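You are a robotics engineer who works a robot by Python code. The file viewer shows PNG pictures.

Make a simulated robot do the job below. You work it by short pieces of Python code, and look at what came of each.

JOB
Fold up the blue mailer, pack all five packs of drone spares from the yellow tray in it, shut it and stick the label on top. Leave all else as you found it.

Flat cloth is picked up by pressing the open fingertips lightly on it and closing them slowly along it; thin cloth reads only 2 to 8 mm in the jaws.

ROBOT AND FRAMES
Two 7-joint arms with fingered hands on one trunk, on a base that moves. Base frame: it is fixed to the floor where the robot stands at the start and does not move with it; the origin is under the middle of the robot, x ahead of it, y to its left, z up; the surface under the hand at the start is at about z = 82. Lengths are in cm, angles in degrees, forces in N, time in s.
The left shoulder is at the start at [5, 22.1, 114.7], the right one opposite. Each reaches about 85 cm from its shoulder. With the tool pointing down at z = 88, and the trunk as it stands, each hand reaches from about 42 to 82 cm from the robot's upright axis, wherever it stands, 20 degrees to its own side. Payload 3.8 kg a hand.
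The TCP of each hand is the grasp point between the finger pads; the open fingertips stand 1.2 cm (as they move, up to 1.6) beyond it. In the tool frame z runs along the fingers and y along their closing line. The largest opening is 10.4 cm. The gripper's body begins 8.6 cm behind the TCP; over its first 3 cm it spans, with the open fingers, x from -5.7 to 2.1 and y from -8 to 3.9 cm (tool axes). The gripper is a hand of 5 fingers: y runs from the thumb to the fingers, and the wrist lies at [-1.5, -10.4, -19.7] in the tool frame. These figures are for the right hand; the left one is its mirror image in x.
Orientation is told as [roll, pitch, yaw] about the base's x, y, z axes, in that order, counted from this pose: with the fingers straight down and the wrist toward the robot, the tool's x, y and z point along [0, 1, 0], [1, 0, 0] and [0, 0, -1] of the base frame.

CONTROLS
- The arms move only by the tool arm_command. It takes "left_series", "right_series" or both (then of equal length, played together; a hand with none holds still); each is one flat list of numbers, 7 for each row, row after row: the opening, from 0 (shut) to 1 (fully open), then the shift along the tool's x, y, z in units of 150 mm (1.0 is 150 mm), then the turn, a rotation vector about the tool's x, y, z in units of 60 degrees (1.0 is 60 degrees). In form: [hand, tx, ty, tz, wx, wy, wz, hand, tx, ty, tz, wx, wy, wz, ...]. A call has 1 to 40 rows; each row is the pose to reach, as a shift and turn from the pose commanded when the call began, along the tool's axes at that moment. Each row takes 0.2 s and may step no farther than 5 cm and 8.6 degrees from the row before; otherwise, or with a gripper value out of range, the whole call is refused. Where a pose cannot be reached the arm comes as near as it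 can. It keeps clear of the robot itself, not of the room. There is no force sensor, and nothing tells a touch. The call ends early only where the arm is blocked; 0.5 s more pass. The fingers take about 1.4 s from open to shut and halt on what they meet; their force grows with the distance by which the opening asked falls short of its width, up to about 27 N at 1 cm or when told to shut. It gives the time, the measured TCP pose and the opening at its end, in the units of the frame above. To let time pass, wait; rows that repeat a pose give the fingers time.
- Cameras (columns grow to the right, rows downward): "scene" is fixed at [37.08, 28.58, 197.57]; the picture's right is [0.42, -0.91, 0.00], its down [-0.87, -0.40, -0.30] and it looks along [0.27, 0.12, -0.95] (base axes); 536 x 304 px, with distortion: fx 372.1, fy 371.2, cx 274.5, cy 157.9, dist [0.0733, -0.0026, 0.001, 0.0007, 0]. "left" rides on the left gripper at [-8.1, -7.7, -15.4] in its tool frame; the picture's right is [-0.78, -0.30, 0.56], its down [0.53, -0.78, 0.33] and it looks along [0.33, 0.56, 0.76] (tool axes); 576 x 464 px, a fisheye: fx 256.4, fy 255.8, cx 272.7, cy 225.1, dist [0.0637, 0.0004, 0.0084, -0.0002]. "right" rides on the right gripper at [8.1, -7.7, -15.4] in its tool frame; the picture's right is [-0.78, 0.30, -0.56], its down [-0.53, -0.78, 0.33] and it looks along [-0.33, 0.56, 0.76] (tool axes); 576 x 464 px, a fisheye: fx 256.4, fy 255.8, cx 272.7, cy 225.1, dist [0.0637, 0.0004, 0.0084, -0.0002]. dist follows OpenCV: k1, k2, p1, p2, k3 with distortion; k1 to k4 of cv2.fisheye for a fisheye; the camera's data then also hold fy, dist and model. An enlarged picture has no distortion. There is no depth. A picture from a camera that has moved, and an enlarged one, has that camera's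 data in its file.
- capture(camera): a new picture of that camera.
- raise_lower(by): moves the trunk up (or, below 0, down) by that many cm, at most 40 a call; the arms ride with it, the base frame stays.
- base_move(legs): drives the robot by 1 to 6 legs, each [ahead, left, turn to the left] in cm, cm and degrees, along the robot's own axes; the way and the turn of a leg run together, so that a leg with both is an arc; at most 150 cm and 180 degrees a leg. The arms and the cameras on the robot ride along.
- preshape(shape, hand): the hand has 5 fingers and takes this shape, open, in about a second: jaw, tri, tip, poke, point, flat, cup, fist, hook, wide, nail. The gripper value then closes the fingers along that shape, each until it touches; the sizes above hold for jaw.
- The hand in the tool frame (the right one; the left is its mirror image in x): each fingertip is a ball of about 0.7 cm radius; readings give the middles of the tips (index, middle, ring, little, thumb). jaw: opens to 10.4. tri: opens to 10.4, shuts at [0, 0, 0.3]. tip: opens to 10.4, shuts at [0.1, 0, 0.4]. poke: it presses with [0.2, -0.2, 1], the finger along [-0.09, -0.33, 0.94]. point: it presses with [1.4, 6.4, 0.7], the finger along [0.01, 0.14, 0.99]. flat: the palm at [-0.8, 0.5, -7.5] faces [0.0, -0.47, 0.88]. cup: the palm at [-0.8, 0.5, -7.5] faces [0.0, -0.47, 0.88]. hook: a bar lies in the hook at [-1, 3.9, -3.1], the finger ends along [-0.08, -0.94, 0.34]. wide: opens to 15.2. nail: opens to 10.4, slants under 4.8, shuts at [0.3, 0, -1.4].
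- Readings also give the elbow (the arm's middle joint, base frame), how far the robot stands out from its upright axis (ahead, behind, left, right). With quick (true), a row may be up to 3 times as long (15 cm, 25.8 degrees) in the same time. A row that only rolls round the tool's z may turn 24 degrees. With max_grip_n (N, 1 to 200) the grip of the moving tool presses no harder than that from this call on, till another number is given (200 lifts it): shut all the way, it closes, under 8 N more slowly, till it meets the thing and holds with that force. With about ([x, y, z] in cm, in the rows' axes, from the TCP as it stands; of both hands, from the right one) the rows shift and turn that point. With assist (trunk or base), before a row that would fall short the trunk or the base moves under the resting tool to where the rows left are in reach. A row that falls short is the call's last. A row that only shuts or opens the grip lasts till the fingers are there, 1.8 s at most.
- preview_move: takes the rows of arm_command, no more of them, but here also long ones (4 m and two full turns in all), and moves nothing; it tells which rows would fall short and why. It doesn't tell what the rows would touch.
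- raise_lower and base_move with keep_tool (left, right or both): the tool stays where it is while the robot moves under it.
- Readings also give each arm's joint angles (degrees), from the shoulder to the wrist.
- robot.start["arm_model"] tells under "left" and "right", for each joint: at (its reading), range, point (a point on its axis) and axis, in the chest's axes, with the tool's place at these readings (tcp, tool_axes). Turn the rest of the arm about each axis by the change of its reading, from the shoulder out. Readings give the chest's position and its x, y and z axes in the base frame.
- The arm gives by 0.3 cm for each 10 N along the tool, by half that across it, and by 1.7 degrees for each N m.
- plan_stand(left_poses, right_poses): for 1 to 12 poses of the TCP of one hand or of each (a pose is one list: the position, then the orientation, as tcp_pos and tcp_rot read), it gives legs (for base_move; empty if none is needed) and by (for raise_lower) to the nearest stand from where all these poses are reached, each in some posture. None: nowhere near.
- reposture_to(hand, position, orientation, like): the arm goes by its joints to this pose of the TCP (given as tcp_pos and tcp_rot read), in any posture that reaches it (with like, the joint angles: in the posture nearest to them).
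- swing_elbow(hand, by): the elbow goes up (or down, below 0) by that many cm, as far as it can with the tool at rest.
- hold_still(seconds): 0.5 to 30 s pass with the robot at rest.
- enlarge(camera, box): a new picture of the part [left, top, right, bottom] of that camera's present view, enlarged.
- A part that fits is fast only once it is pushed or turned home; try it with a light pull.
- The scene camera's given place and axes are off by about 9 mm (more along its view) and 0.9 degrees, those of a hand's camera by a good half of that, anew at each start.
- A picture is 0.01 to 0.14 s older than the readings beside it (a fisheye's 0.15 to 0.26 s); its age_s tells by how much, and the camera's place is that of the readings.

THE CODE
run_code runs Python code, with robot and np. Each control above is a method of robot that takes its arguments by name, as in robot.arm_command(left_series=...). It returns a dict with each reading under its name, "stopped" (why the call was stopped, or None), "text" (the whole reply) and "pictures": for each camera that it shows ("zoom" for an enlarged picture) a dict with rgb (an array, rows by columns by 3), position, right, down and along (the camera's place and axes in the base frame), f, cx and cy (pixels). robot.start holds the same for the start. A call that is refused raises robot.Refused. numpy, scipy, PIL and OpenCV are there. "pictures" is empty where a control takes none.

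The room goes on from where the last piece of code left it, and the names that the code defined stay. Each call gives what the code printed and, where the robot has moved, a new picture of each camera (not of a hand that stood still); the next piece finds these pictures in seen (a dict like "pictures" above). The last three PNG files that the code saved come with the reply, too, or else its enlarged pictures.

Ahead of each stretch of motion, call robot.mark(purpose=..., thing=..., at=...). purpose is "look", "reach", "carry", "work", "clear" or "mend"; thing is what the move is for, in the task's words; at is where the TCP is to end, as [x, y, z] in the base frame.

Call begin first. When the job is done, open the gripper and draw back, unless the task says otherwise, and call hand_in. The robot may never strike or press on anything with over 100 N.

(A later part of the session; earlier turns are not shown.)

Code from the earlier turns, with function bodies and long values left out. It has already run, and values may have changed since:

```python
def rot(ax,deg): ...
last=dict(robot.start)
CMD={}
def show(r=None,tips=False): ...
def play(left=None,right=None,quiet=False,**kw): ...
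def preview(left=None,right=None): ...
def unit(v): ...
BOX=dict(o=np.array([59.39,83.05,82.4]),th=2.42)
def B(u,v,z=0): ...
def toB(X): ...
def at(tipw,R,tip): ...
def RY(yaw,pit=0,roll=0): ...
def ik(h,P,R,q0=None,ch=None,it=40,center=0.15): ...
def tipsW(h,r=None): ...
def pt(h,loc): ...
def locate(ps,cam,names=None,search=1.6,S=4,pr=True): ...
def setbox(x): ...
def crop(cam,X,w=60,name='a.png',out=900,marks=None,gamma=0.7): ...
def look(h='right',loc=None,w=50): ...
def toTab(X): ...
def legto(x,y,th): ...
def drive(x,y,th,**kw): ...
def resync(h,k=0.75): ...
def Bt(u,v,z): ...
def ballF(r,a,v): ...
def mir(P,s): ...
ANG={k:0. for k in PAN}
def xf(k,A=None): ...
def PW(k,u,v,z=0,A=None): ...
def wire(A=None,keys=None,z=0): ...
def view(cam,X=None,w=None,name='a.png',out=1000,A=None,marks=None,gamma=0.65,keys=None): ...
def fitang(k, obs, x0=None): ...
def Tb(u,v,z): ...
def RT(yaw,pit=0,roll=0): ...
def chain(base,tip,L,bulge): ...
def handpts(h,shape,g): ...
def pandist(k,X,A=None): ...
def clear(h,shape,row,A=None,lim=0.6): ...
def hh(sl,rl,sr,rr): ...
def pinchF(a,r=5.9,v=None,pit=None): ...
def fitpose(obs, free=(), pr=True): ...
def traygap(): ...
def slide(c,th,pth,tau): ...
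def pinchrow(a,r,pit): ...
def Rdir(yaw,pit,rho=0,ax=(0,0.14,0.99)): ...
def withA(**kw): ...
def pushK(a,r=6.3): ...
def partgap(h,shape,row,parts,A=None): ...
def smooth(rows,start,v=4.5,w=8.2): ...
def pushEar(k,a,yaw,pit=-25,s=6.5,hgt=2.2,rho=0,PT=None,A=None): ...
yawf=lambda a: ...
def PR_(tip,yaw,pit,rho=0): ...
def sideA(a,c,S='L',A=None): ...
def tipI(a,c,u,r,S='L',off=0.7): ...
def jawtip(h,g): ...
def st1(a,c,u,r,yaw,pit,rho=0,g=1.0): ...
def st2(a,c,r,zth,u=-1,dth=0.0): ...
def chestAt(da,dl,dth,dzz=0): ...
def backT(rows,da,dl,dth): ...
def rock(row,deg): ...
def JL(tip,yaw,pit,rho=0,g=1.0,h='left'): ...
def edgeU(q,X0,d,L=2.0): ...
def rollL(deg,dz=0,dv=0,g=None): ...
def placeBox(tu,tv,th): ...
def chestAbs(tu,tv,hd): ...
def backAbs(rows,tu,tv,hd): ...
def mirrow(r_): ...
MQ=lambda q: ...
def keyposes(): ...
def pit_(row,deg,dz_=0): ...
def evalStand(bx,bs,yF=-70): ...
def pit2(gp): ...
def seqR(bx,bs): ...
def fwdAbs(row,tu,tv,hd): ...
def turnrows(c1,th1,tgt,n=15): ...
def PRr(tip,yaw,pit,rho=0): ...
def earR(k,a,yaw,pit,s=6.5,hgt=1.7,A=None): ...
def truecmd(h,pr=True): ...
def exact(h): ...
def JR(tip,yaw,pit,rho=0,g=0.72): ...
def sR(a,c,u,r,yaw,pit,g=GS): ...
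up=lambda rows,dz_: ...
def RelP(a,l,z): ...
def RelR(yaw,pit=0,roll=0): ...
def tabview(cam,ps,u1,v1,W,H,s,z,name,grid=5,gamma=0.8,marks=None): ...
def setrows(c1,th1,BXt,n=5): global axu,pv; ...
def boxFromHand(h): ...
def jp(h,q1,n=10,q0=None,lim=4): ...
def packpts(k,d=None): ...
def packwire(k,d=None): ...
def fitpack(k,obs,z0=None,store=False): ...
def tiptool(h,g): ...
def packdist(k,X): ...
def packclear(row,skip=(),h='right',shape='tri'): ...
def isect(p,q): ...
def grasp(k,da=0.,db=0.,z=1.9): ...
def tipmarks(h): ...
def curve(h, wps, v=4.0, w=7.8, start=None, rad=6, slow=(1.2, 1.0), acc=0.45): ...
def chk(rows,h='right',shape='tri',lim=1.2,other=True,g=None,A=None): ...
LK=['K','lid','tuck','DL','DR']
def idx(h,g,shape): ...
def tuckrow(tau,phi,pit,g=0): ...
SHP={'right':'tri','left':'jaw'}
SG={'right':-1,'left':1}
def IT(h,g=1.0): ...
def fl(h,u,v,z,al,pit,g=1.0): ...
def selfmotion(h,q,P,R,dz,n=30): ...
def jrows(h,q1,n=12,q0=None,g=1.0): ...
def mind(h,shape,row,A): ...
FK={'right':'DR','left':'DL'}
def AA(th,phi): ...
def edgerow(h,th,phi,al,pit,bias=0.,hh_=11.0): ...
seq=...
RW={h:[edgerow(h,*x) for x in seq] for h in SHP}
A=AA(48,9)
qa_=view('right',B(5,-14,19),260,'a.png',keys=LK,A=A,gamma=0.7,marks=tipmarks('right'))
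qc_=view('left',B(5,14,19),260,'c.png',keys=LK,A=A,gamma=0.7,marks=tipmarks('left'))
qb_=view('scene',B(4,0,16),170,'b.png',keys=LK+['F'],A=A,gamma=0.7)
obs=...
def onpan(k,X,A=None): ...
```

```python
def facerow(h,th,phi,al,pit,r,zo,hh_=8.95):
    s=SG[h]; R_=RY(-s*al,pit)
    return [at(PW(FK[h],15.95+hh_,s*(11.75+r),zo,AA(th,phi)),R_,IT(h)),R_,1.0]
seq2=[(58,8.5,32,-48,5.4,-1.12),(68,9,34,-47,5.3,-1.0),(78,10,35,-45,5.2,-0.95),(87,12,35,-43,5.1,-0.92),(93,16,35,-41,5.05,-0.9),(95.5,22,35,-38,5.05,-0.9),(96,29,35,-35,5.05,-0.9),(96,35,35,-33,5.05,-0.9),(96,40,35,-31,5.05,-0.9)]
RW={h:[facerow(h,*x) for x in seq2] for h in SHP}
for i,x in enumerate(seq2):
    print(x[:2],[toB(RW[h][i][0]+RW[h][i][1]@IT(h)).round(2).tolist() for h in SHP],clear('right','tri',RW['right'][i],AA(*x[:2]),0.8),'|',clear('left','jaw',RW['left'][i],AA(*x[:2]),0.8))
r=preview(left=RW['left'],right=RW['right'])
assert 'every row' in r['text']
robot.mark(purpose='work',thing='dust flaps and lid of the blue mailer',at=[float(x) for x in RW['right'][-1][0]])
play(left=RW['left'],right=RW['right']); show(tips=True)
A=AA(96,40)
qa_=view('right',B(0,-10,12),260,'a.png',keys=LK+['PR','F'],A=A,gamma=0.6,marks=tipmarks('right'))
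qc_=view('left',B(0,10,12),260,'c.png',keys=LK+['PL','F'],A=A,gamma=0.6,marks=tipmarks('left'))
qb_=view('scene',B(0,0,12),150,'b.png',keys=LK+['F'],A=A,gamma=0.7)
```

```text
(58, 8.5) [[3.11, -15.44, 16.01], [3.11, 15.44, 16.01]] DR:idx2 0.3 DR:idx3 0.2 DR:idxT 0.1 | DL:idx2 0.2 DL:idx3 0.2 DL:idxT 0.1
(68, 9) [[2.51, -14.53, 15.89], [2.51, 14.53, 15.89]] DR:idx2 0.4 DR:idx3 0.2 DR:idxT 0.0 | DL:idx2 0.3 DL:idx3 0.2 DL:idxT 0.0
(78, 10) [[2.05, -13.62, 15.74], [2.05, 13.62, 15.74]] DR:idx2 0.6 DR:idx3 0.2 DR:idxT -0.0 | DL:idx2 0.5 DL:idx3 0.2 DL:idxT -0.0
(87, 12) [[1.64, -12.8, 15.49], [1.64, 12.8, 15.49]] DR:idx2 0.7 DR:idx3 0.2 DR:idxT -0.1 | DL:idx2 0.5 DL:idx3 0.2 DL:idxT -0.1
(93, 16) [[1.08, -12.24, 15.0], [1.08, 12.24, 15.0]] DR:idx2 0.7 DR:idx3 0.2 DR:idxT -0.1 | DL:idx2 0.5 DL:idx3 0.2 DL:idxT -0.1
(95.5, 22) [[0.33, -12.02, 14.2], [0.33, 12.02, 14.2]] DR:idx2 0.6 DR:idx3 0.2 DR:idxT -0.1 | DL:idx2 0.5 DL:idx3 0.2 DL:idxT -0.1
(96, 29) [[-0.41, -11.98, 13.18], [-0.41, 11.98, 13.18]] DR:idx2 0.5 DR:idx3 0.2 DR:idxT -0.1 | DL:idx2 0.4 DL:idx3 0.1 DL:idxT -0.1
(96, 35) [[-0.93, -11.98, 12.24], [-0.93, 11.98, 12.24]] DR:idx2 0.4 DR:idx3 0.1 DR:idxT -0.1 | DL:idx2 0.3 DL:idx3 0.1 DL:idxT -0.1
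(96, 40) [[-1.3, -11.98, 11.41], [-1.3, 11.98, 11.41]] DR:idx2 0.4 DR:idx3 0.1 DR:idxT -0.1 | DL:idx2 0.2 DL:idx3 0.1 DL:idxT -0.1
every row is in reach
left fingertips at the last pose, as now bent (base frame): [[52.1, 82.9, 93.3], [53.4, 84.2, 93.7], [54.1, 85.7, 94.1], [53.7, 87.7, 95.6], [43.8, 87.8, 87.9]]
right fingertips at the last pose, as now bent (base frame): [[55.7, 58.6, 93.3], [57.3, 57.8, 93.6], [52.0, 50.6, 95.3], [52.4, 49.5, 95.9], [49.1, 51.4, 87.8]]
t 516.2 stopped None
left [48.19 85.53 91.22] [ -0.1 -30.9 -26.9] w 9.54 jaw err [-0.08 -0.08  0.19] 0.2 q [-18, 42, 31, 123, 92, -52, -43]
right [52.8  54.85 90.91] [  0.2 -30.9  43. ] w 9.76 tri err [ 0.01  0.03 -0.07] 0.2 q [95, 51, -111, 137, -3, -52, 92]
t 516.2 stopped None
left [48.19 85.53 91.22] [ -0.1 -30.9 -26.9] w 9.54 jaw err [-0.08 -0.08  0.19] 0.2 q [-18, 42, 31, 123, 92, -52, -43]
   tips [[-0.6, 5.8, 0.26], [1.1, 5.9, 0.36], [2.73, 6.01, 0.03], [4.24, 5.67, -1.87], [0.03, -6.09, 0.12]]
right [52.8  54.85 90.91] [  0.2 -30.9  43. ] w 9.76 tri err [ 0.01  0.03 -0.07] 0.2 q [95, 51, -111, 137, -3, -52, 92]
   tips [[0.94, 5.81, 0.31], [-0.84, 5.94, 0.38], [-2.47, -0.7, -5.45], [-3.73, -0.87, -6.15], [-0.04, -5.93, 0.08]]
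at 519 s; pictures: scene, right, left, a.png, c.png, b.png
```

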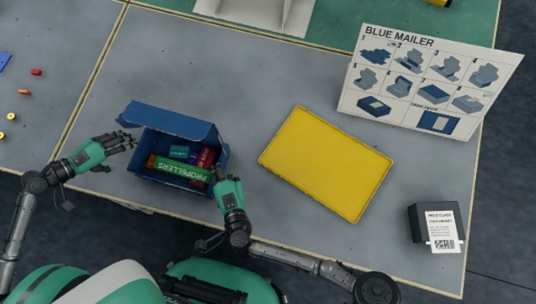

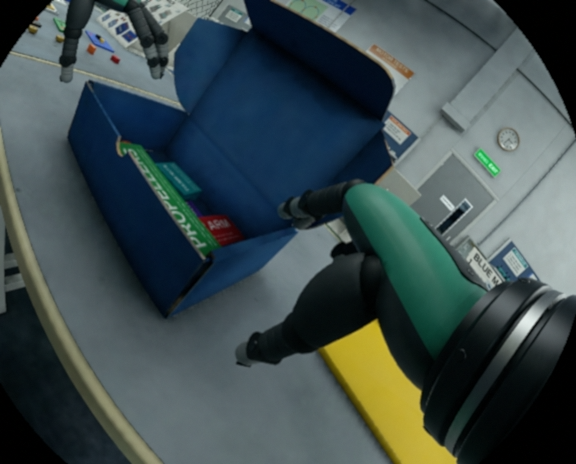

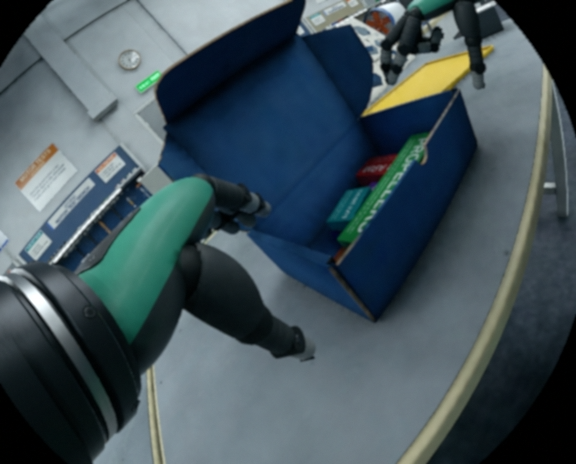

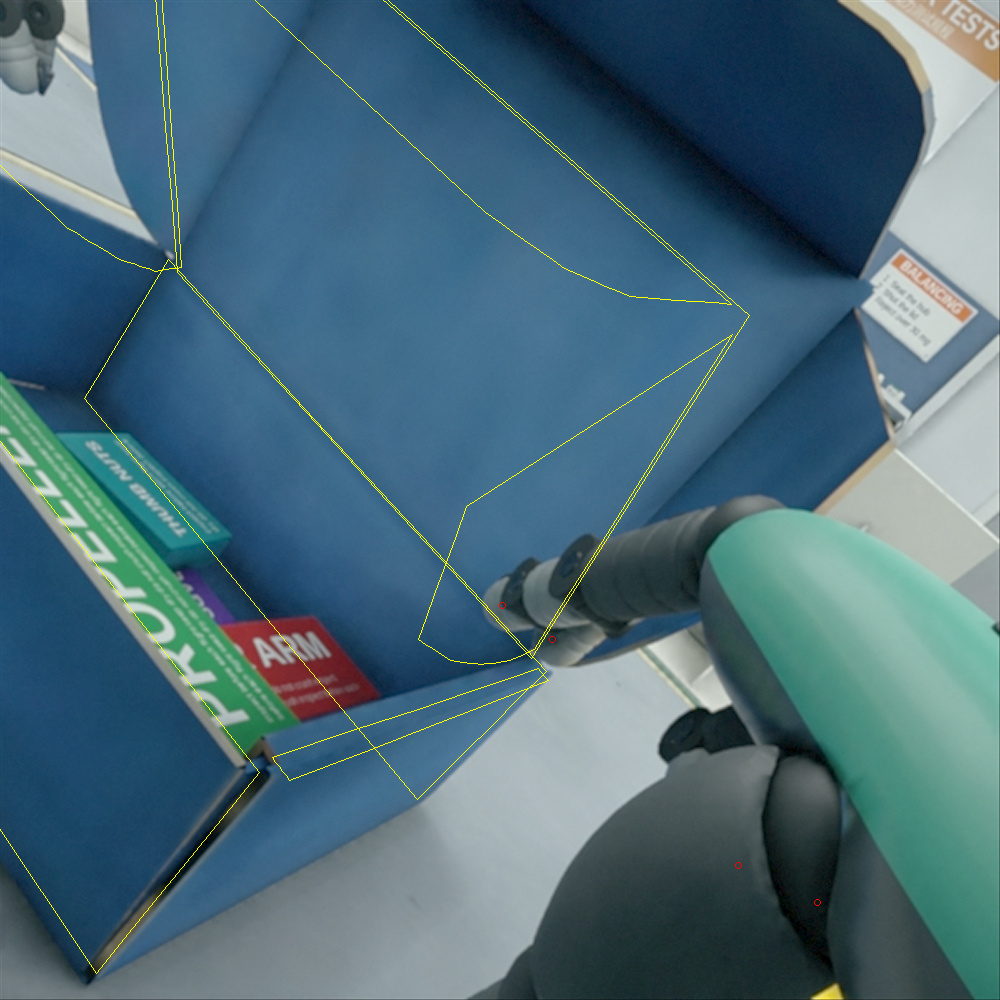

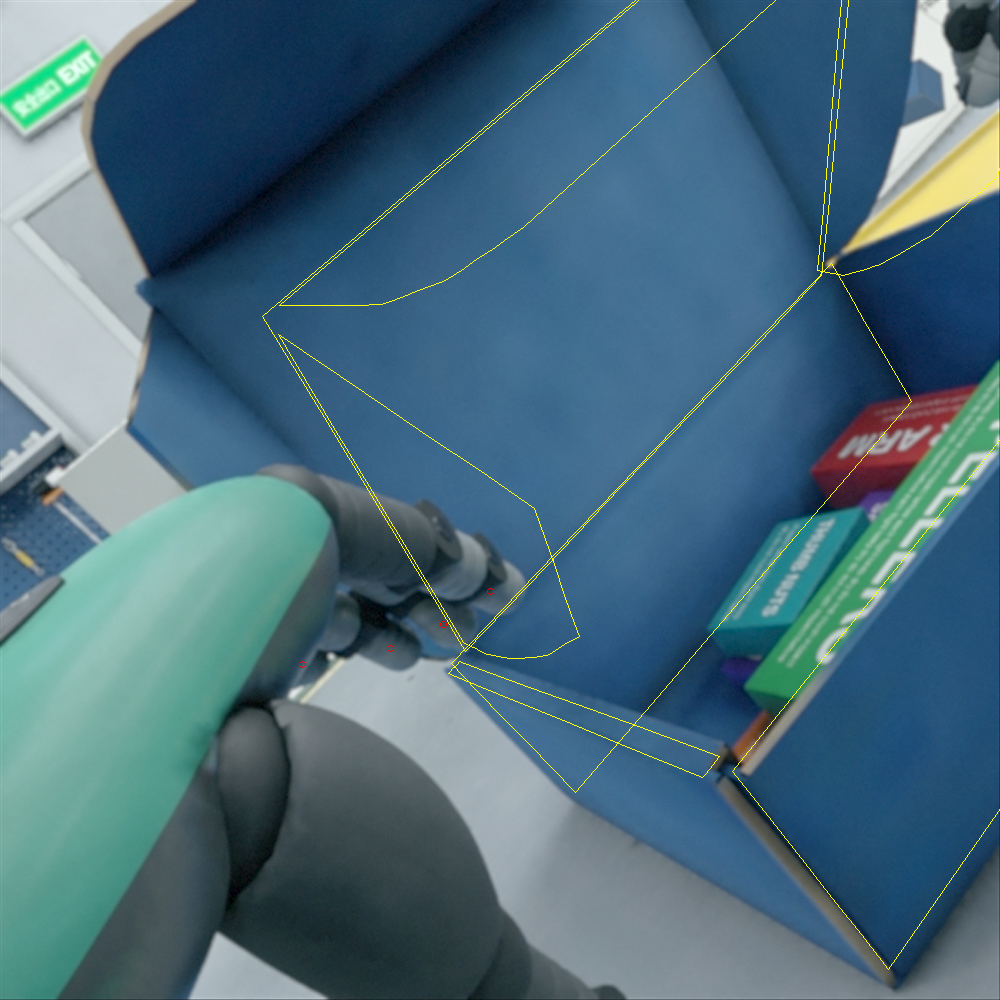

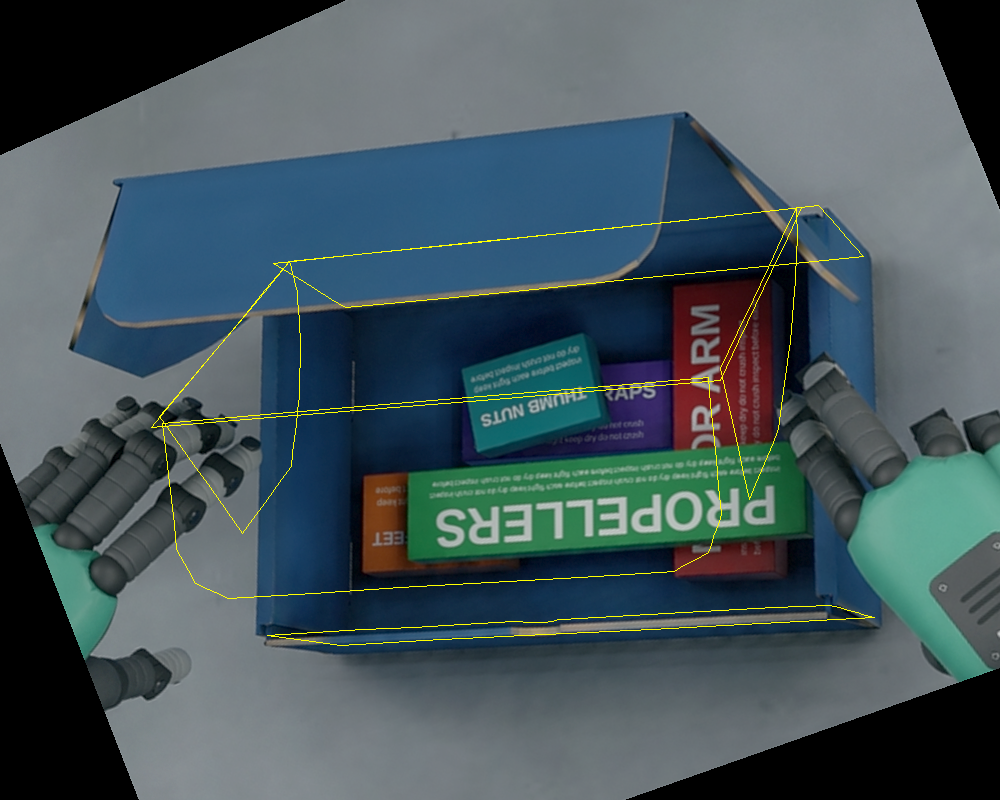

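```python
ANG.update(lid=5,DL=50,DR=50)
obs=[(qb_,(857,299),'DR',(23,-18.6,-.14)),(qb_,(70,348),'DL',(28.85,18.6,-.14)),(qb_,(143,376),'DL',(23,18.6,-.14)),(qb_,(135,326),'tuck',(39.05,9.2,-.14)),(qb_,(612,277),'tuck',(39.05,-9.2,-.14)),
 (qa_,(894,437),'DR',(28.85,-18.6,-.14)),(qc_,(129,426),'DL',(28.85,18.6,-.14)),
 (qb_,(266,644),'F',(-15.9,12.5,-.14)),(qb_,(833,611),'F',(-15.9,-12.5,-.14)),(qb_,(114,181),'lid',(31.95,11.75,-.14)),(qb_,(689,114),'lid',(31.95,-11.75,-.14)),
 (qa_,(92,982),'base',(-8.25,-12.85,-.27)),(qc_,(896,985),'base',(-8.25,12.85,-.27)),(qa_,(417,800),'base',(8.25,-12.9,-.27)),(qc_,(576,795),'base',(8.25,12.9,-.27))]
fitpose(obs,free=('lid','tuck','DL','DR','F'))
qa_=view('right',None,None,'a.png',keys=LK+['PR','F'],gamma=0.6,marks=tipmarks('right'))
qc_=view('left',None,None,'c.png',keys=LK+['PL','F'],gamma=0.6,marks=tipmarks('left'))
qb_=view('scene',B(0,0,12),150,'b.png',keys=LK+['F'],gamma=0.7)
```

```text
fit [-0.11  0.02  0.19  3.7  69.22 59.48 56.25 85.68] res [ -2.  -0.   3.  -0.  -0.  -4.   4.   1. -10.   2.  -7.   8.   3.   4.   2.  -1.  -3.   1.  -1.  -3.  -2.  -7.  -1.  13.  -0.   6.   6.   7.  -7.   7.] tab [ 16.85 -12.41   0.27] -1.2039567272390457
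at 523 s; pictures: a.png, c.png, b.png
```

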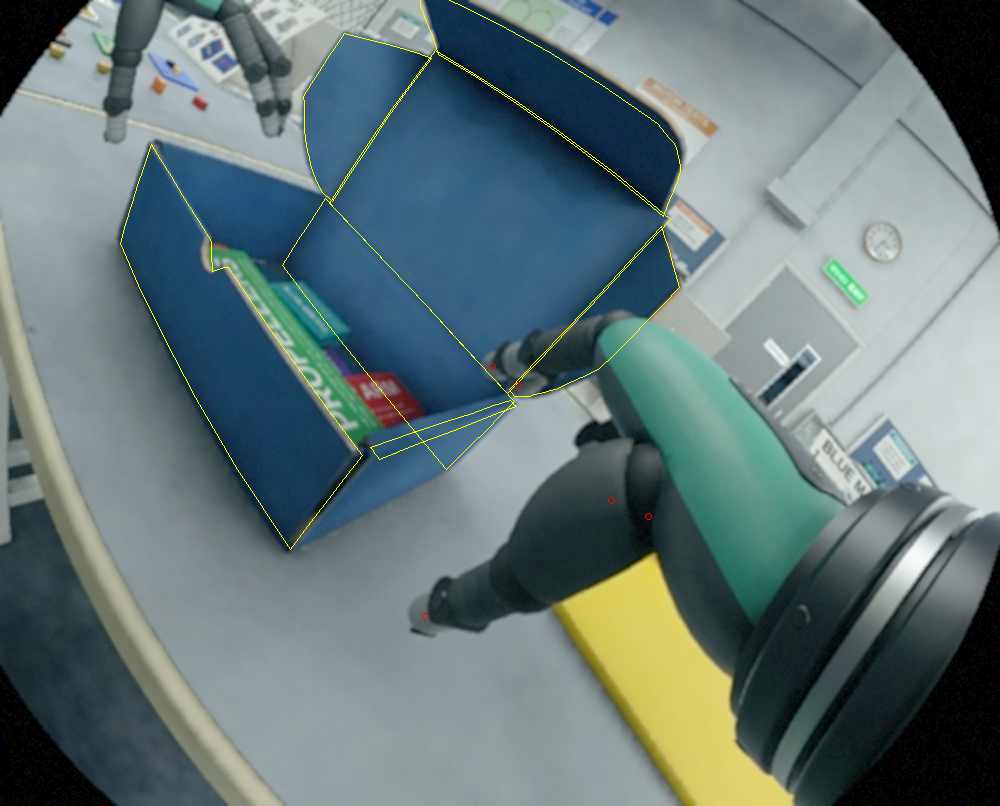

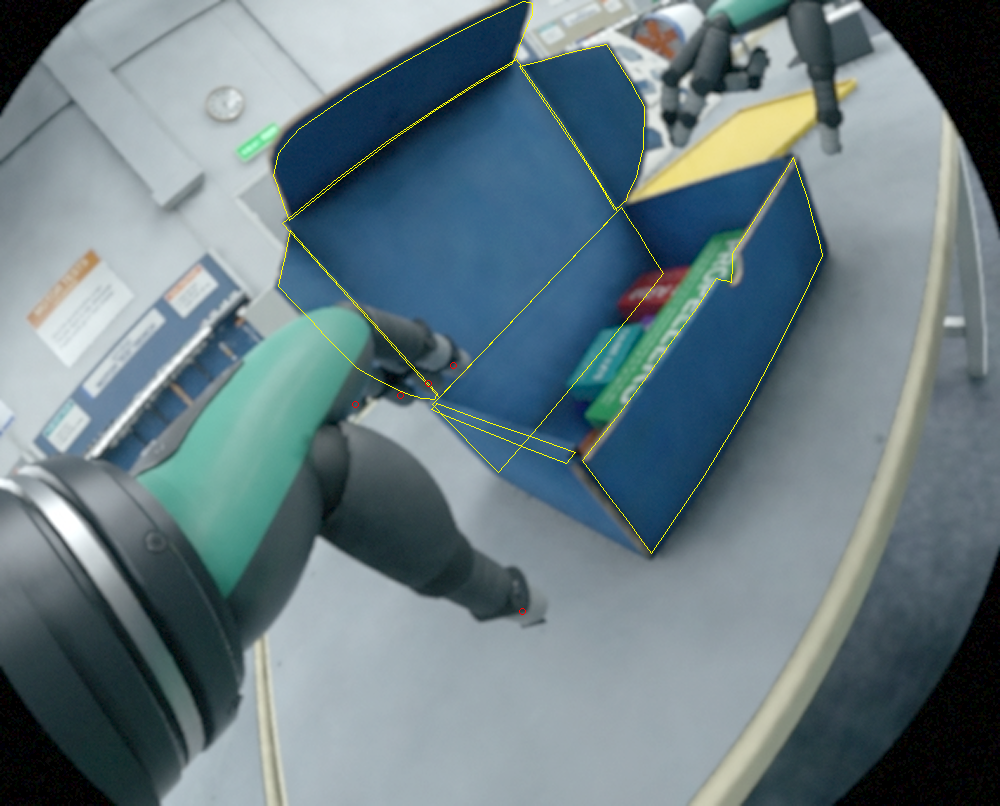

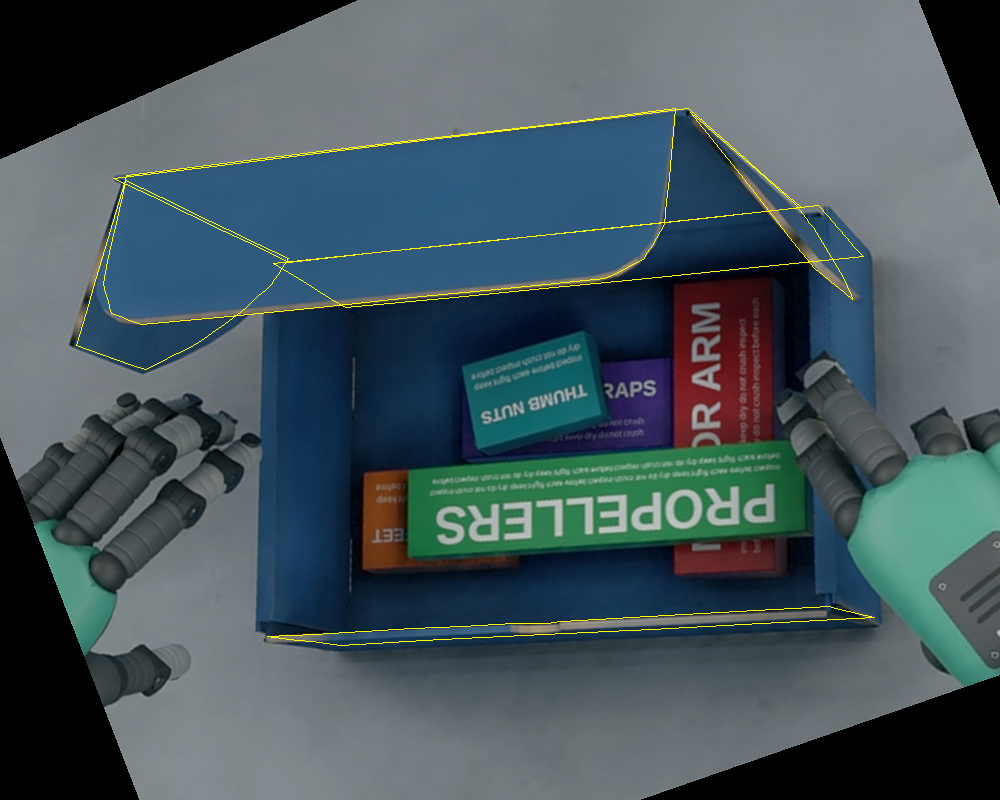

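```python
qa_=view('right',B(7,11.8,8.5),55,'a.png',keys=['DL','PL','K'],gamma=0.55)
qc_=view('left',B(7,-11.8,8.5),55,'c.png',keys=['DR','PR','K'],gamma=0.55)
qb_=view('scene',B(6,-12,10),40,'b.png',keys=[],gamma=0.6)
```

```text
at 528 s; pictures: a.png, c.png, b.png
```

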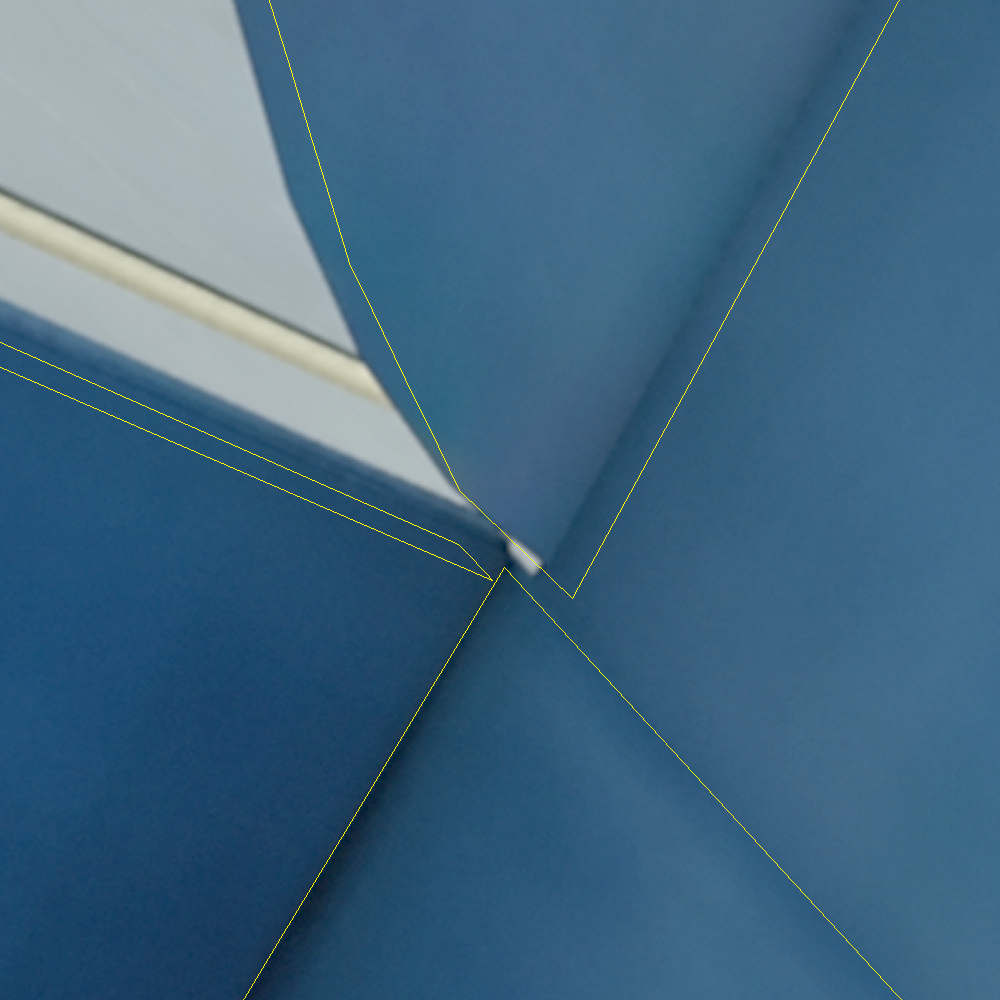

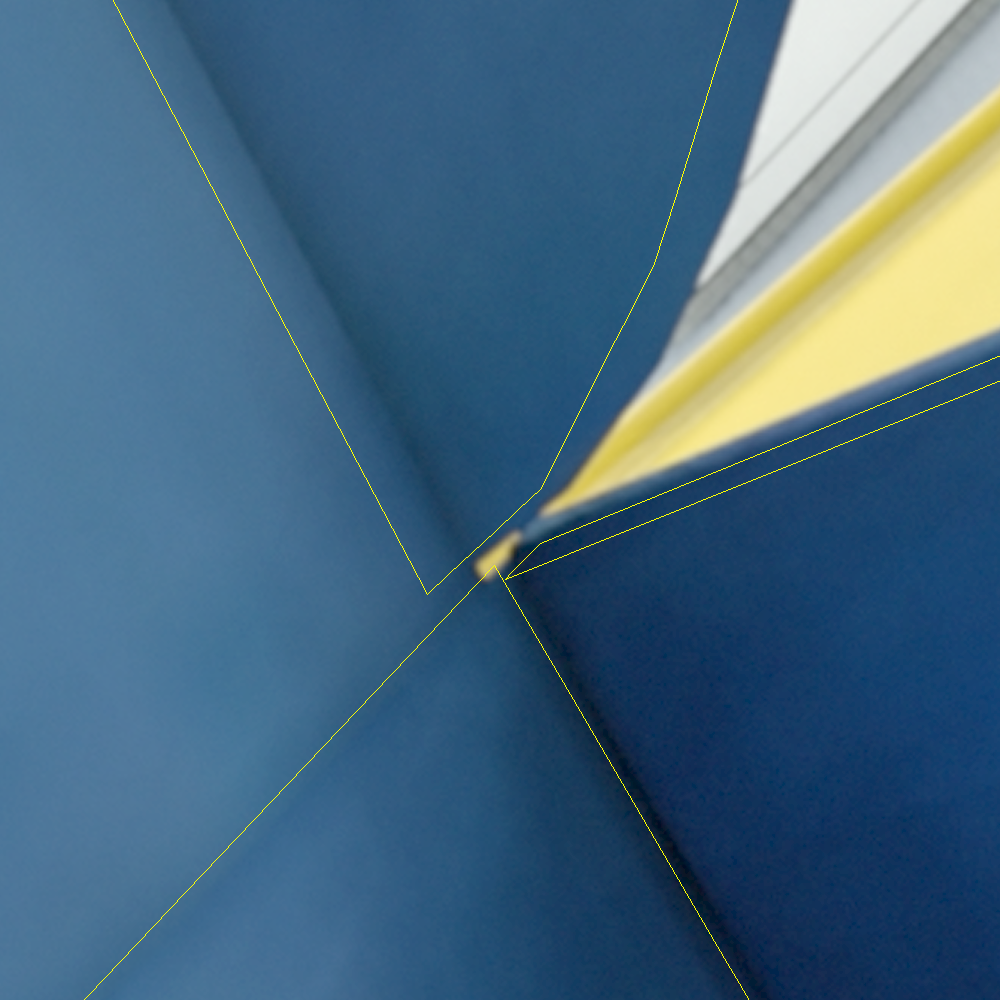

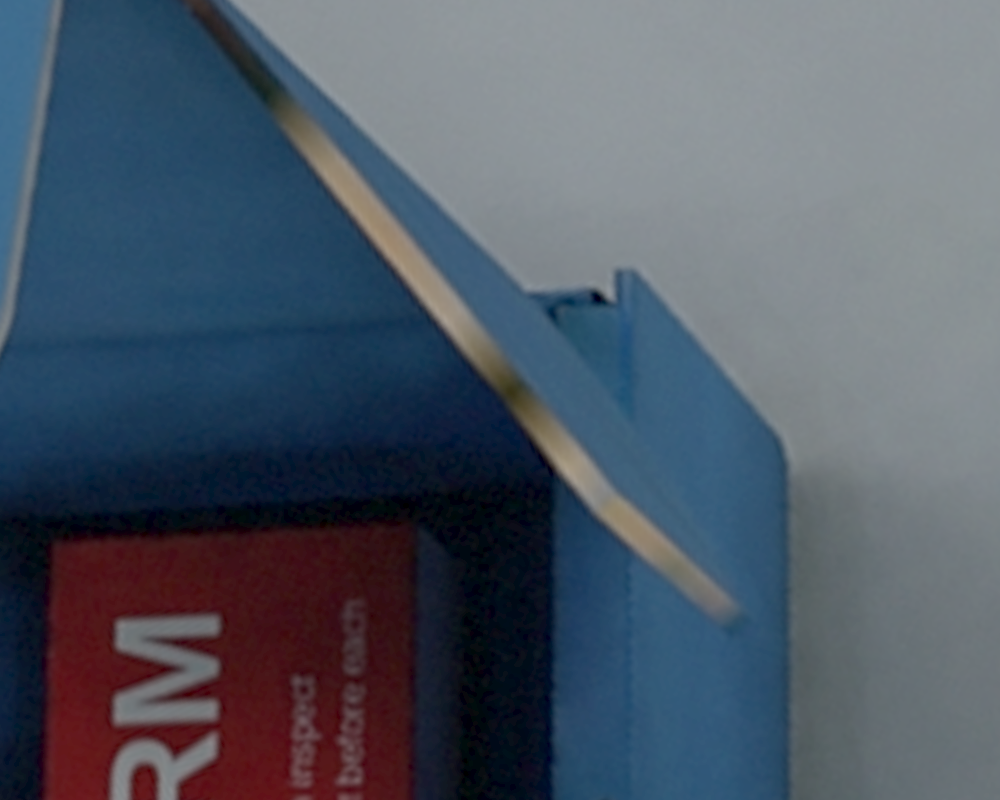

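```python
TAU0=66.0; ANG['tuck']=TAU0
IL_=np.array([-0.6,5.85,0.3]); TL_=np.array([0,-5.95,0.15])
def duck(phi,th,dl,rt,vt,lean,al,gap=0.0,tz=-1.05):
    A=withA(lid=phi,DL=th,DR=th,tuck=TAU0+dl)
    I=PW('tuck',31.95+rt,vt,-0.28-0.7-gap,A); s=np.linalg.norm(IL_-TL_)
    Rb=rot('z',BOX['th']); nD=PW('DL',25,16,1,A)-PW('DL',25,16,0,A); oD=PW('DL',25,16,tz,A)
    def T(t): return I-s*(Rb@np.array([-np.sin(np.radians(lean))*np.cos(t),-np.sin(t),np.cos(np.radians(lean))*np.cos(t)]))
    from scipy.optimize import brentq
    t=brentq(lambda t:(T(t)-oD)@nD,0,1.4); Tp=T(t); d=(I-Tp)/s
    hd=Rb@np.array([np.cos(np.radians(al)),-np.sin(np.radians(al)),0]); z=unit(hd-np.array([0,0,1.])*(hd@d)/d[2])
    dt=unit(IL_-TL_); zt=unit(np.array([0,0,1.])-dt*dt[2])
    R_=np.c_[d,z,np.cross(d,z)]@np.c_[dt,zt,np.cross(dt,zt)].T
    return [at(I,R_,IL_),R_,1.0],A,onpan('DL',Tp,A)
def lowest(h,shape,row):
    S,N=handpts(h,shape,row[2]); X=row[0]+S[:,:3]@row[1].T; d=X[:,2]-S[:,3]-82.08; return '%s %.1f'%(N[d.argmin()],d.min())
for rt,vt,al in [(2.5,6.0,60),(2.5,6,75),(3.5,6.5,60),(3.5,6.5,75)]:
    print(rt,vt,al); q=last['left_joint angles']
    for phi,lean in [(4,2),(15,8),(28,17),(42,28)]:
        lean+=(rt-2.5)*5
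        r_,A,tp=duck(phi,98,4,rt,vt,lean,al); q,e=ik('left',r_[0],r_[1],q)
        print('  ',phi,'thumb h,r',(tp[0]-15.95).round(1),(tp[1]-11.75).round(1),'tcp',toB(r_[0]).round(1),lowest('left','jaw',r_),q.round(),round(e,2),clear('left','jaw',r_,A,0.9))
```

```text
2.5 6.0 60
   4 thumb h,r 7.7 2.1 tcp [ 5.7  9.4 20.4] thT 14.8 [ 33.  28.  13.  83. 117. -83. -79.] 0.0 tuck:idx1 0.7 tuck:idx2 0.8 tuck:idx3 0.3 tuck:idxT -0.0 tuck:midT 0.8 DL:th3 0.7 DL:thT 0.0
   15 thumb h,r 7.7 3.0 tcp [ 2.9  9.4 19.5] thT 13.9 [ 29.  25.  18.  87. 118. -87. -83.] 0.0 tuck:idx3 0.4 tuck:idxT -0.0 tuck:midT 0.7 DL:th3 0.7 DL:thT 0.0
   28 thumb h,r 7.7 3.7 tcp [ 0.1  9.3 17.9] cam 10.7 [ 24.  24.  20.  88. 122. -91. -92.] 0.0 lid:midT 0.8 tuck:idx3 0.4 tuck:idxT -0.0 tuck:midT 0.5 DL:th3 0.7 DL:thT 0.0
   42 thumb h,r 7.8 4.2 tcp [-2.3  9.3 15.4] cam 6.5 [  20.   25.   19.   87.  126.  -96. -104.] 0.0 lid:midT 0.6 tuck:idx3 0.4 tuck:idxT -0.0 tuck:midT 0.4 DL:th3 0.7 DL:thT 0.0
2.5 6 75
   4 thumb h,r 7.7 2.1 tcp [ 5.7  9.4 20.4] thT 14.8 [ 44.  32.   4.  69. 122. -93. -76.] 0.0 tuck:idx3 0.4 tuck:idxT -0.0 tuck:midT 0.6 DL:th3 0.7 DL:thT 0.0
   15 thumb h,r 7.7 3.0 tcp [ 3.   9.3 19.5] thT 13.9 [ 39.  31.   8.  74. 123. -96. -80.] 0.0 lid:midT 0.7 tuck:idx3 0.5 tuck:idxT -0.0 tuck:midT 0.5 DL:th3 0.7 DL:thT 0.0
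   28 thumb h,r 7.7 3.7 tcp [ 0.2  9.3 17.9] thT 12.4 [ 34.  32.   8.  76. 127. -99. -87.] 0.0 lid:midT 0.6 tuck:idx3 0.5 tuck:idxT -0.0 tuck:mid3 0.9 tuck:midT 0.3 DL:th3 0.7 DL:thT 0.0
   42 thumb h,r 7.8 4.2 tcp [-2.2  9.2 15.4] cam 10.0 [  31.   35.    6.   77.  131. -103.  -99.] 0.0 lid:midT 0.4 lid:ringT 0.7 tuck:idx3 0.5 tuck:idxT -0.0 tuck:mid3 0.7 tuck:midT 0.1 tuck:ringT 0.7 DL:th3 0.7 DL:thT 0.0
3.5 6.5 60
   4 thumb h,r 7.7 2.2 tcp [ 5.2  9.7 20.6] cam 14.7 [ 33.  26.  15.  81. 119. -86. -84.] 0.0 tuck:idx1 0.5 tuck:idx2 0.6 tuck:idx3 0.3 tuck:idxT -0.0 tuck:midT 0.9 DL:th3 0.7 DL:thT 0.0
   15 thumb h,r 7.7 3.1 tcp [ 2.4  9.6 19.6] cam 12.3 [ 29.  23.  19.  85. 120. -90. -88.] 0.0 tuck:idx1 0.7 tuck:idx2 0.8 tuck:idx3 0.3 tuck:idxT -0.0 tuck:midT 0.7 DL:th3 0.7 DL:thT 0.0
   28 thumb h,r 7.6 3.8 tcp [-0.5  9.6 17.8] cam 8.8 [ 24.  23.  21.  86. 125. -94. -97.] 0.0 tuck:idx2 0.9 tuck:idx3 0.3 tuck:idxT -0.0 tuck:midT 0.6 DL:th3 0.7 DL:thT 0.0
   42 thumb h,r 7.7 4.4 tcp [-2.8  9.5 15.2] cam 4.4 [  21.   23.   20.   85.  129. -100. -110.] 0.0 tuck:idx3 0.4 tuck:idxT -0.0 tuck:midT 0.5 DL:th3 0.7 DL:thT 0.0
3.5 6.5 75
   4 thumb h,r 7.7 2.2 tcp [ 5.2  9.6 20.6] thT 14.9 [ 45.  30.   5.  67. 124. -96. -81.] 0.0 tuck:idx3 0.4 tuck:idxT -0.0 tuck:midT 0.7 DL:th3 0.7 DL:thT 0.0
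   15 thumb h,r 7.7 3.1 tcp [ 2.4  9.6 19.6] thT 13.9 [ 39.  30.   9.  72. 125. -99. -84.] 0.0 tuck:idx3 0.4 tuck:idxT -0.0 tuck:midT 0.6 DL:th3 0.7 DL:thT 0.0
   28 thumb h,r 7.6 3.8 tcp [-0.4  9.5 17.8] cam 11.7 [  34.   31.    8.   75.  129. -102.  -92.] 0.0 tuck:idx3 0.4 tuck:idxT -0.0 tuck:midT 0.4 DL:th3 0.7 DL:thT 0.0
   42 thumb h,r 7.7 4.4 tcp [-2.7  9.5 15.2] cam 8.4 [  31.   34.    5.   75.  133. -106. -104.] 0.0 lid:ringT 0.7 tuck:idx3 0.5 tuck:idxT -0.0 tuck:mid3 0.8 tuck:midT 0.3 tuck:ringT 0.7 DL:th3 0.7 DL:thT 0.0
at 528 s; pictures: none, as the robot has not moved
```

```python
RT_,VT_,AL_=3.4,6.6,63
seq3=[(3.7,57,0,0,1.0,-1.6),(4.5,60,1,0,0.0,-1.05),(6,68,4,1,0,-1.05),(8,77,5,2,0,-1.05),(10,86,6,3,0,-1.05),(12,93,6,4.5,0,-1.05),(16,96,6,8,0,-1.05),(22,96,6,13,0,-1.05),(29,96,6,19,0,-1.05),(36,95,6,24.5,0,-1.05),(43,94,6,30,0,-1.05)]
RWL=[];RWR=[];AS=[]; q=[40,30,10,75,120,-85,-80]
for phi,th,dl,lean,gap,tz in seq3:
    r_,A,tp=duck(phi,th,dl,RT_,VT_,lean,AL_,gap,tz); q,e=ik('left',r_[0],r_[1],q)
    rr=facerow('right',th-(2 if th<70 else 0),phi,48,-45+max(0,phi-10)*0.4,tp[1]-11.75,tz+0.05,8.8)
    RWL.append(r_);RWR.append(rr);AS.append(A)
    print(phi,th,'thumb',(tp[0]-15.95).round(1),(tp[1]-11.75).round(1),toB(r_[0]).round(1),lowest('left','jaw',r_),q.round(),round(e,2),clear('left','jaw',r_,A,0.6),'| R',toB(rr[0]+rr[1]@IT('right')).round(1),clear('right','tri',rr,A,0.6))
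Bv=lambda u,v,z: B(u,v,z)-B(0,0,0)
inL=curve('left',[(CMD['left'][0]+Bv(-1.5,5,4),None),(RWL[0][0]+Bv(-2,6.5,2),RWL[0][1]),RWL[0]],rad=3,v=3.5)
inR=curve('right',[(CMD['right'][0]+Bv(0.5,-5.5,2),None),(RWR[0][0]+Bv(-0.3,-2.5,0),RWR[0][1]),RWR[0]],rad=3,v=2)
chk(inL,'left','jaw',lim=1.5); chk(inR,lim=1.5)
```

```text
3.7 57 thumb 11.0 4.2 [ 5.3 11.1 22.8] thT 18.1 [ 44.  40.   3.  80. 115. -88. -72.] 0.0 DL:thT 0.6 | R [  5.3 -15.3  16.3] 
4.5 60 thumb 9.5 4.4 [ 4.6 10.9 21.5] thT 16.5 [ 39.  37.   7.  82. 116. -87. -73.] 0.0 tuck:idx3 0.5 tuck:idxT -0.0 DL:th2 0.5 DL:th3 0.3 DL:thT 0.0 | R [  4.5 -14.8  16.2] DR:idx3 0.4 DR:idxT 0.2
6 68 thumb 8.9 4.2 [ 4.1 10.6 21. ] thT 15.8 [ 36.  34.  10.  83. 116. -87. -75.] 0.0 tuck:idx3 0.5 tuck:idxT -0.0 DL:th3 0.4 DL:thT 0.0 | R [  4.1 -14.2  16.1] DR:idx3 0.5 DR:idxT 0.2
8 77 thumb 8.4 4.1 [ 3.6 10.3 20.5] thT 15.1 [ 33.  31.  14.  85. 117. -87. -76.] 0.0 tuck:idx3 0.4 tuck:idxT -0.0 DL:th3 0.5 DL:thT 0.0 | R [  3.5 -13.5  15.9] DR:idx3 0.4 DR:idxT 0.0
10 86 thumb 7.9 4.1 [ 3.  10.  20.1] thT 14.5 [ 31.  28.  17.  85. 118. -87. -77.] 0.0 tuck:idx3 0.4 tuck:idxT -0.0 tuck:midT 0.6 DL:thT 0.0 | R [  3.  -12.9  15.7] DR:idx3 0.4 DR:idxT 0.0
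12 93 thumb 7.6 4.1 [ 2.6  9.8 19.7] thT 14.0 [ 29.  25.  18.  86. 118. -88. -79.] 0.0 tuck:idx3 0.4 tuck:idxT -0.0 tuck:midT 0.6 DL:thT 0.0 | R [  2.6 -12.4  15.5] DR:idx3 0.4 DR:idxT 0.0
16 96 thumb 7.5 4.2 [ 1.7  9.7 19.2] cam 13.2 [ 28.  24.  19.  86. 120. -89. -82.] 0.0 tuck:idx3 0.4 tuck:idxT -0.0 tuck:midT 0.5 DL:thT 0.0 | R [  1.9 -12.2  15.1] DR:idx3 0.4 DR:idxT 0.0
22 96 thumb 7.5 4.3 [ 0.5  9.7 18.4] cam 11.5 [ 26.  24.  20.  86. 122. -92. -87.] 0.0 tuck:idx3 0.4 tuck:idxT -0.0 tuck:midT 0.5 DL:thT 0.0 | R [  1.  -12.2  14.3] DR:idx3 0.4 DR:idxT 0.0
29 96 thumb 7.6 4.5 [-0.8  9.6 17.3] cam 9.4 [ 24.  24.  20.  86. 125. -95. -94.] 0.0 tuck:idx3 0.4 tuck:idxT -0.0 tuck:midT 0.4 DL:thT 0.0 | R [  0.1 -12.1  13.3] DR:idx3 0.4 DR:idxT 0.0
36 95 thumb 7.6 4.8 [-2.1  9.7 16.1] cam 7.4 [  22.   25.   19.   85.  127.  -97. -100.] 0.0 tuck:idx3 0.4 tuck:idxT -0.0 tuck:midT 0.4 DL:thT 0.0 | R [ -0.7 -12.2  12.1] DR:idx3 0.3 DR:idxT 0.0
43 94 thumb 7.7 5.1 [-3.1  9.7 14.7] cam 5.5 [  21.   26.   18.   84.  129. -100. -106.] 0.0 tuck:idx3 0.4 tuck:idxT -0.0 tuck:midT 0.3 DL:thT 0.0 | R [ -1.4 -12.3  10.8] DR:idx3 0.3 DR:idxT 0.0
0 [-5.3 16.5  9.6] 1.00  
1 [-5.8 18.2 10.9] 1.00  
2 [-5.7 19.9 13.3] 1.00  
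3 [-4.5 19.8 15.2] 1.00  
4 [-2.8 19.4 17.2] 1.00 DL:idxT 1.4 DL:mid3 1.1 DL:midT 0.4 DL:ringT 1.5 
5 [-1.2 18.9 19.2] 1.00 DL:midT 1.5 
6 [ 0.4 18.4 21.3] 1.00  
7 [ 2.  17.9 23.2] 1.00  
8 [ 3.5 16.4 24.2] 1.00  
9 [ 4.4 13.9 23.7] 1.00 tuck:idxT 1.4 
10 [ 4.9 12.2 23.2] 1.00 tuck:idxT 1.2 
11 [ 5.3 11.1 22.8] 1.00 tuck:idx3 1.5 tuck:idxT 1.0 DL:th2 1.1 DL:th3 1.0 DL:thT 0.8 
left max err 0.00 end q [44, 40, 2, 80, 116, -88, -72] elbow [22.85 91.44 97.84]
0 [ -4.9 -17.1   9.1] 1.00  
1 [ -4.7 -18.9   9.8] 1.00  
2 [ -3.9 -20.5  10.5] 1.00  
3 [ -2.2 -21.3  11.2] 1.00 DR:idxT 1.4 
4 [ -0.3 -21.5  11.6] 1.00 DR:idxT 1.2 
5 [  1.6 -21.5  12.1] 1.00  
6 [  2.8 -20.4  12.4] 1.00  
7 [  3.  -19.2  12.4] 1.00 DR:idx2 1.1 DR:idx3 0.8 DR:idxT 0.7 
right max err 0.00 end q [55, 60, -65, 121, 11, -11, 55] elbow [ 34.75   5.19 103.31]
at 528 s; pictures: none, as the robot has not moved
```

```python
inL=curve('left',[(CMD['left'][0]+Bv(-2,7,4.5),None),(RWL[0][0]+Bv(-2,8,2),RWL[0][1]),RWL[0]],rad=3,v=3.8)
inR=curve('right',[(CMD['right'][0]+Bv(0.3,-6,2),None),(RWR[0][0]+Bv(-0.3,-2.8,0),RWR[0][1]),RWR[0]],rad=3,v=1.8)
print([round(mind('left','jaw',r_,ANG),1) for r_ in inL],[round(mind('right','tri',r_,ANG),1) for r_ in inR])
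r=preview(left=inL+RWL[1:],right=inR+[inR[-1]]*(len(inL)-len(inR))+RWR[1:]); assert 'every row' in r['text']
robot.mark(purpose='mend',thing='dust flaps and lid of the blue mailer',at=[float(x) for x in RWL[0][0]])
play(left=inL,right=inR); show(tips=True)
qa_=view('right',B(4,-8,17),260,'a.png',keys=LK,gamma=0.6,marks=tipmarks('right'))
qc_=view('left',B(4,10,21),260,'c.png',keys=LK,gamma=0.6,marks=tipmarks('left'))
qb_=view('scene',B(3,0,16),150,'b.png',keys=[],gamma=0.7,marks=tipmarks('left')+tipmarks('right'))
```

```text
[np.float64(1.7), np.float64(2.5), np.float64(4.3), np.float64(4.3), np.float64(2.9), np.float64(2.0), np.float64(2.9), np.float64(3.4), np.float64(3.0), np.float64(1.8), np.float64(1.4), np.float64(1.1), np.float64(0.8)] [np.float64(2.0), np.float64(2.2), np.float64(2.6), np.float64(2.2), np.float64(1.7), np.float64(1.7), np.float64(2.2), np.float64(1.6), np.float64(0.7)]
every row is in reach
left fingertips at the last pose, as now bent (base frame): [[48.7, 76.8, 101.2], [50.0, 77.2, 102.2], [51.0, 78.0, 103.3], [51.3, 80.2, 104.4], [53.0, 83.2, 92.3]]
right fingertips at the last pose, as now bent (base frame): [[55.8, 58.7, 93.1], [57.4, 57.8, 93.0], [53.9, 49.7, 94.6], [54.6, 48.7, 95.1], [51.0, 49.8, 87.1]]
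t 532.8 stopped None
left [ 59.05  82.8  105.14] [ 16.7 -44.4 -78.1] w 9.54 jaw err [-0.01 -0.05 -0.03] 0.1 q [44, 47, -6, 80, 124, -82, -76]
right [61.17 52.61 94.69] [  0.1 -45.1  56.3] w 9.75 tri err [-0.03  0.06 -0.03] 0.1 q [80, 62, -93, 121, -34, -14, 108]
t 532.8 stopped None
left [ 59.05  82.8  105.14] [ 16.7 -44.4 -78.1] w 9.54 jaw err [-0.01 -0.05 -0.03] 0.1 q [44, 47, -6, 80, 124, -82, -76]
   tips [[-0.6, 5.8, 0.26], [1.1, 5.9, 0.36], [2.73, 6.01, 0.03], [4.24, 5.67, -1.87], [0.03, -6.09, 0.12]]
right [61.17 52.61 94.69] [  0.1 -45.1  56.3] w 9.75 tri err [-0.03  0.06 -0.03] 0.1 q [80, 62, -93, 121, -34, -14, 108]
   tips [[0.94, 5.81, 0.31], [-0.84, 5.94, 0.38], [-2.47, -0.7, -5.45], [-3.73, -0.87, -6.15], [-0.04, -5.93, 0.08]]
at 536 s; pictures: scene, right, left, a.png, c.png, b.png
```

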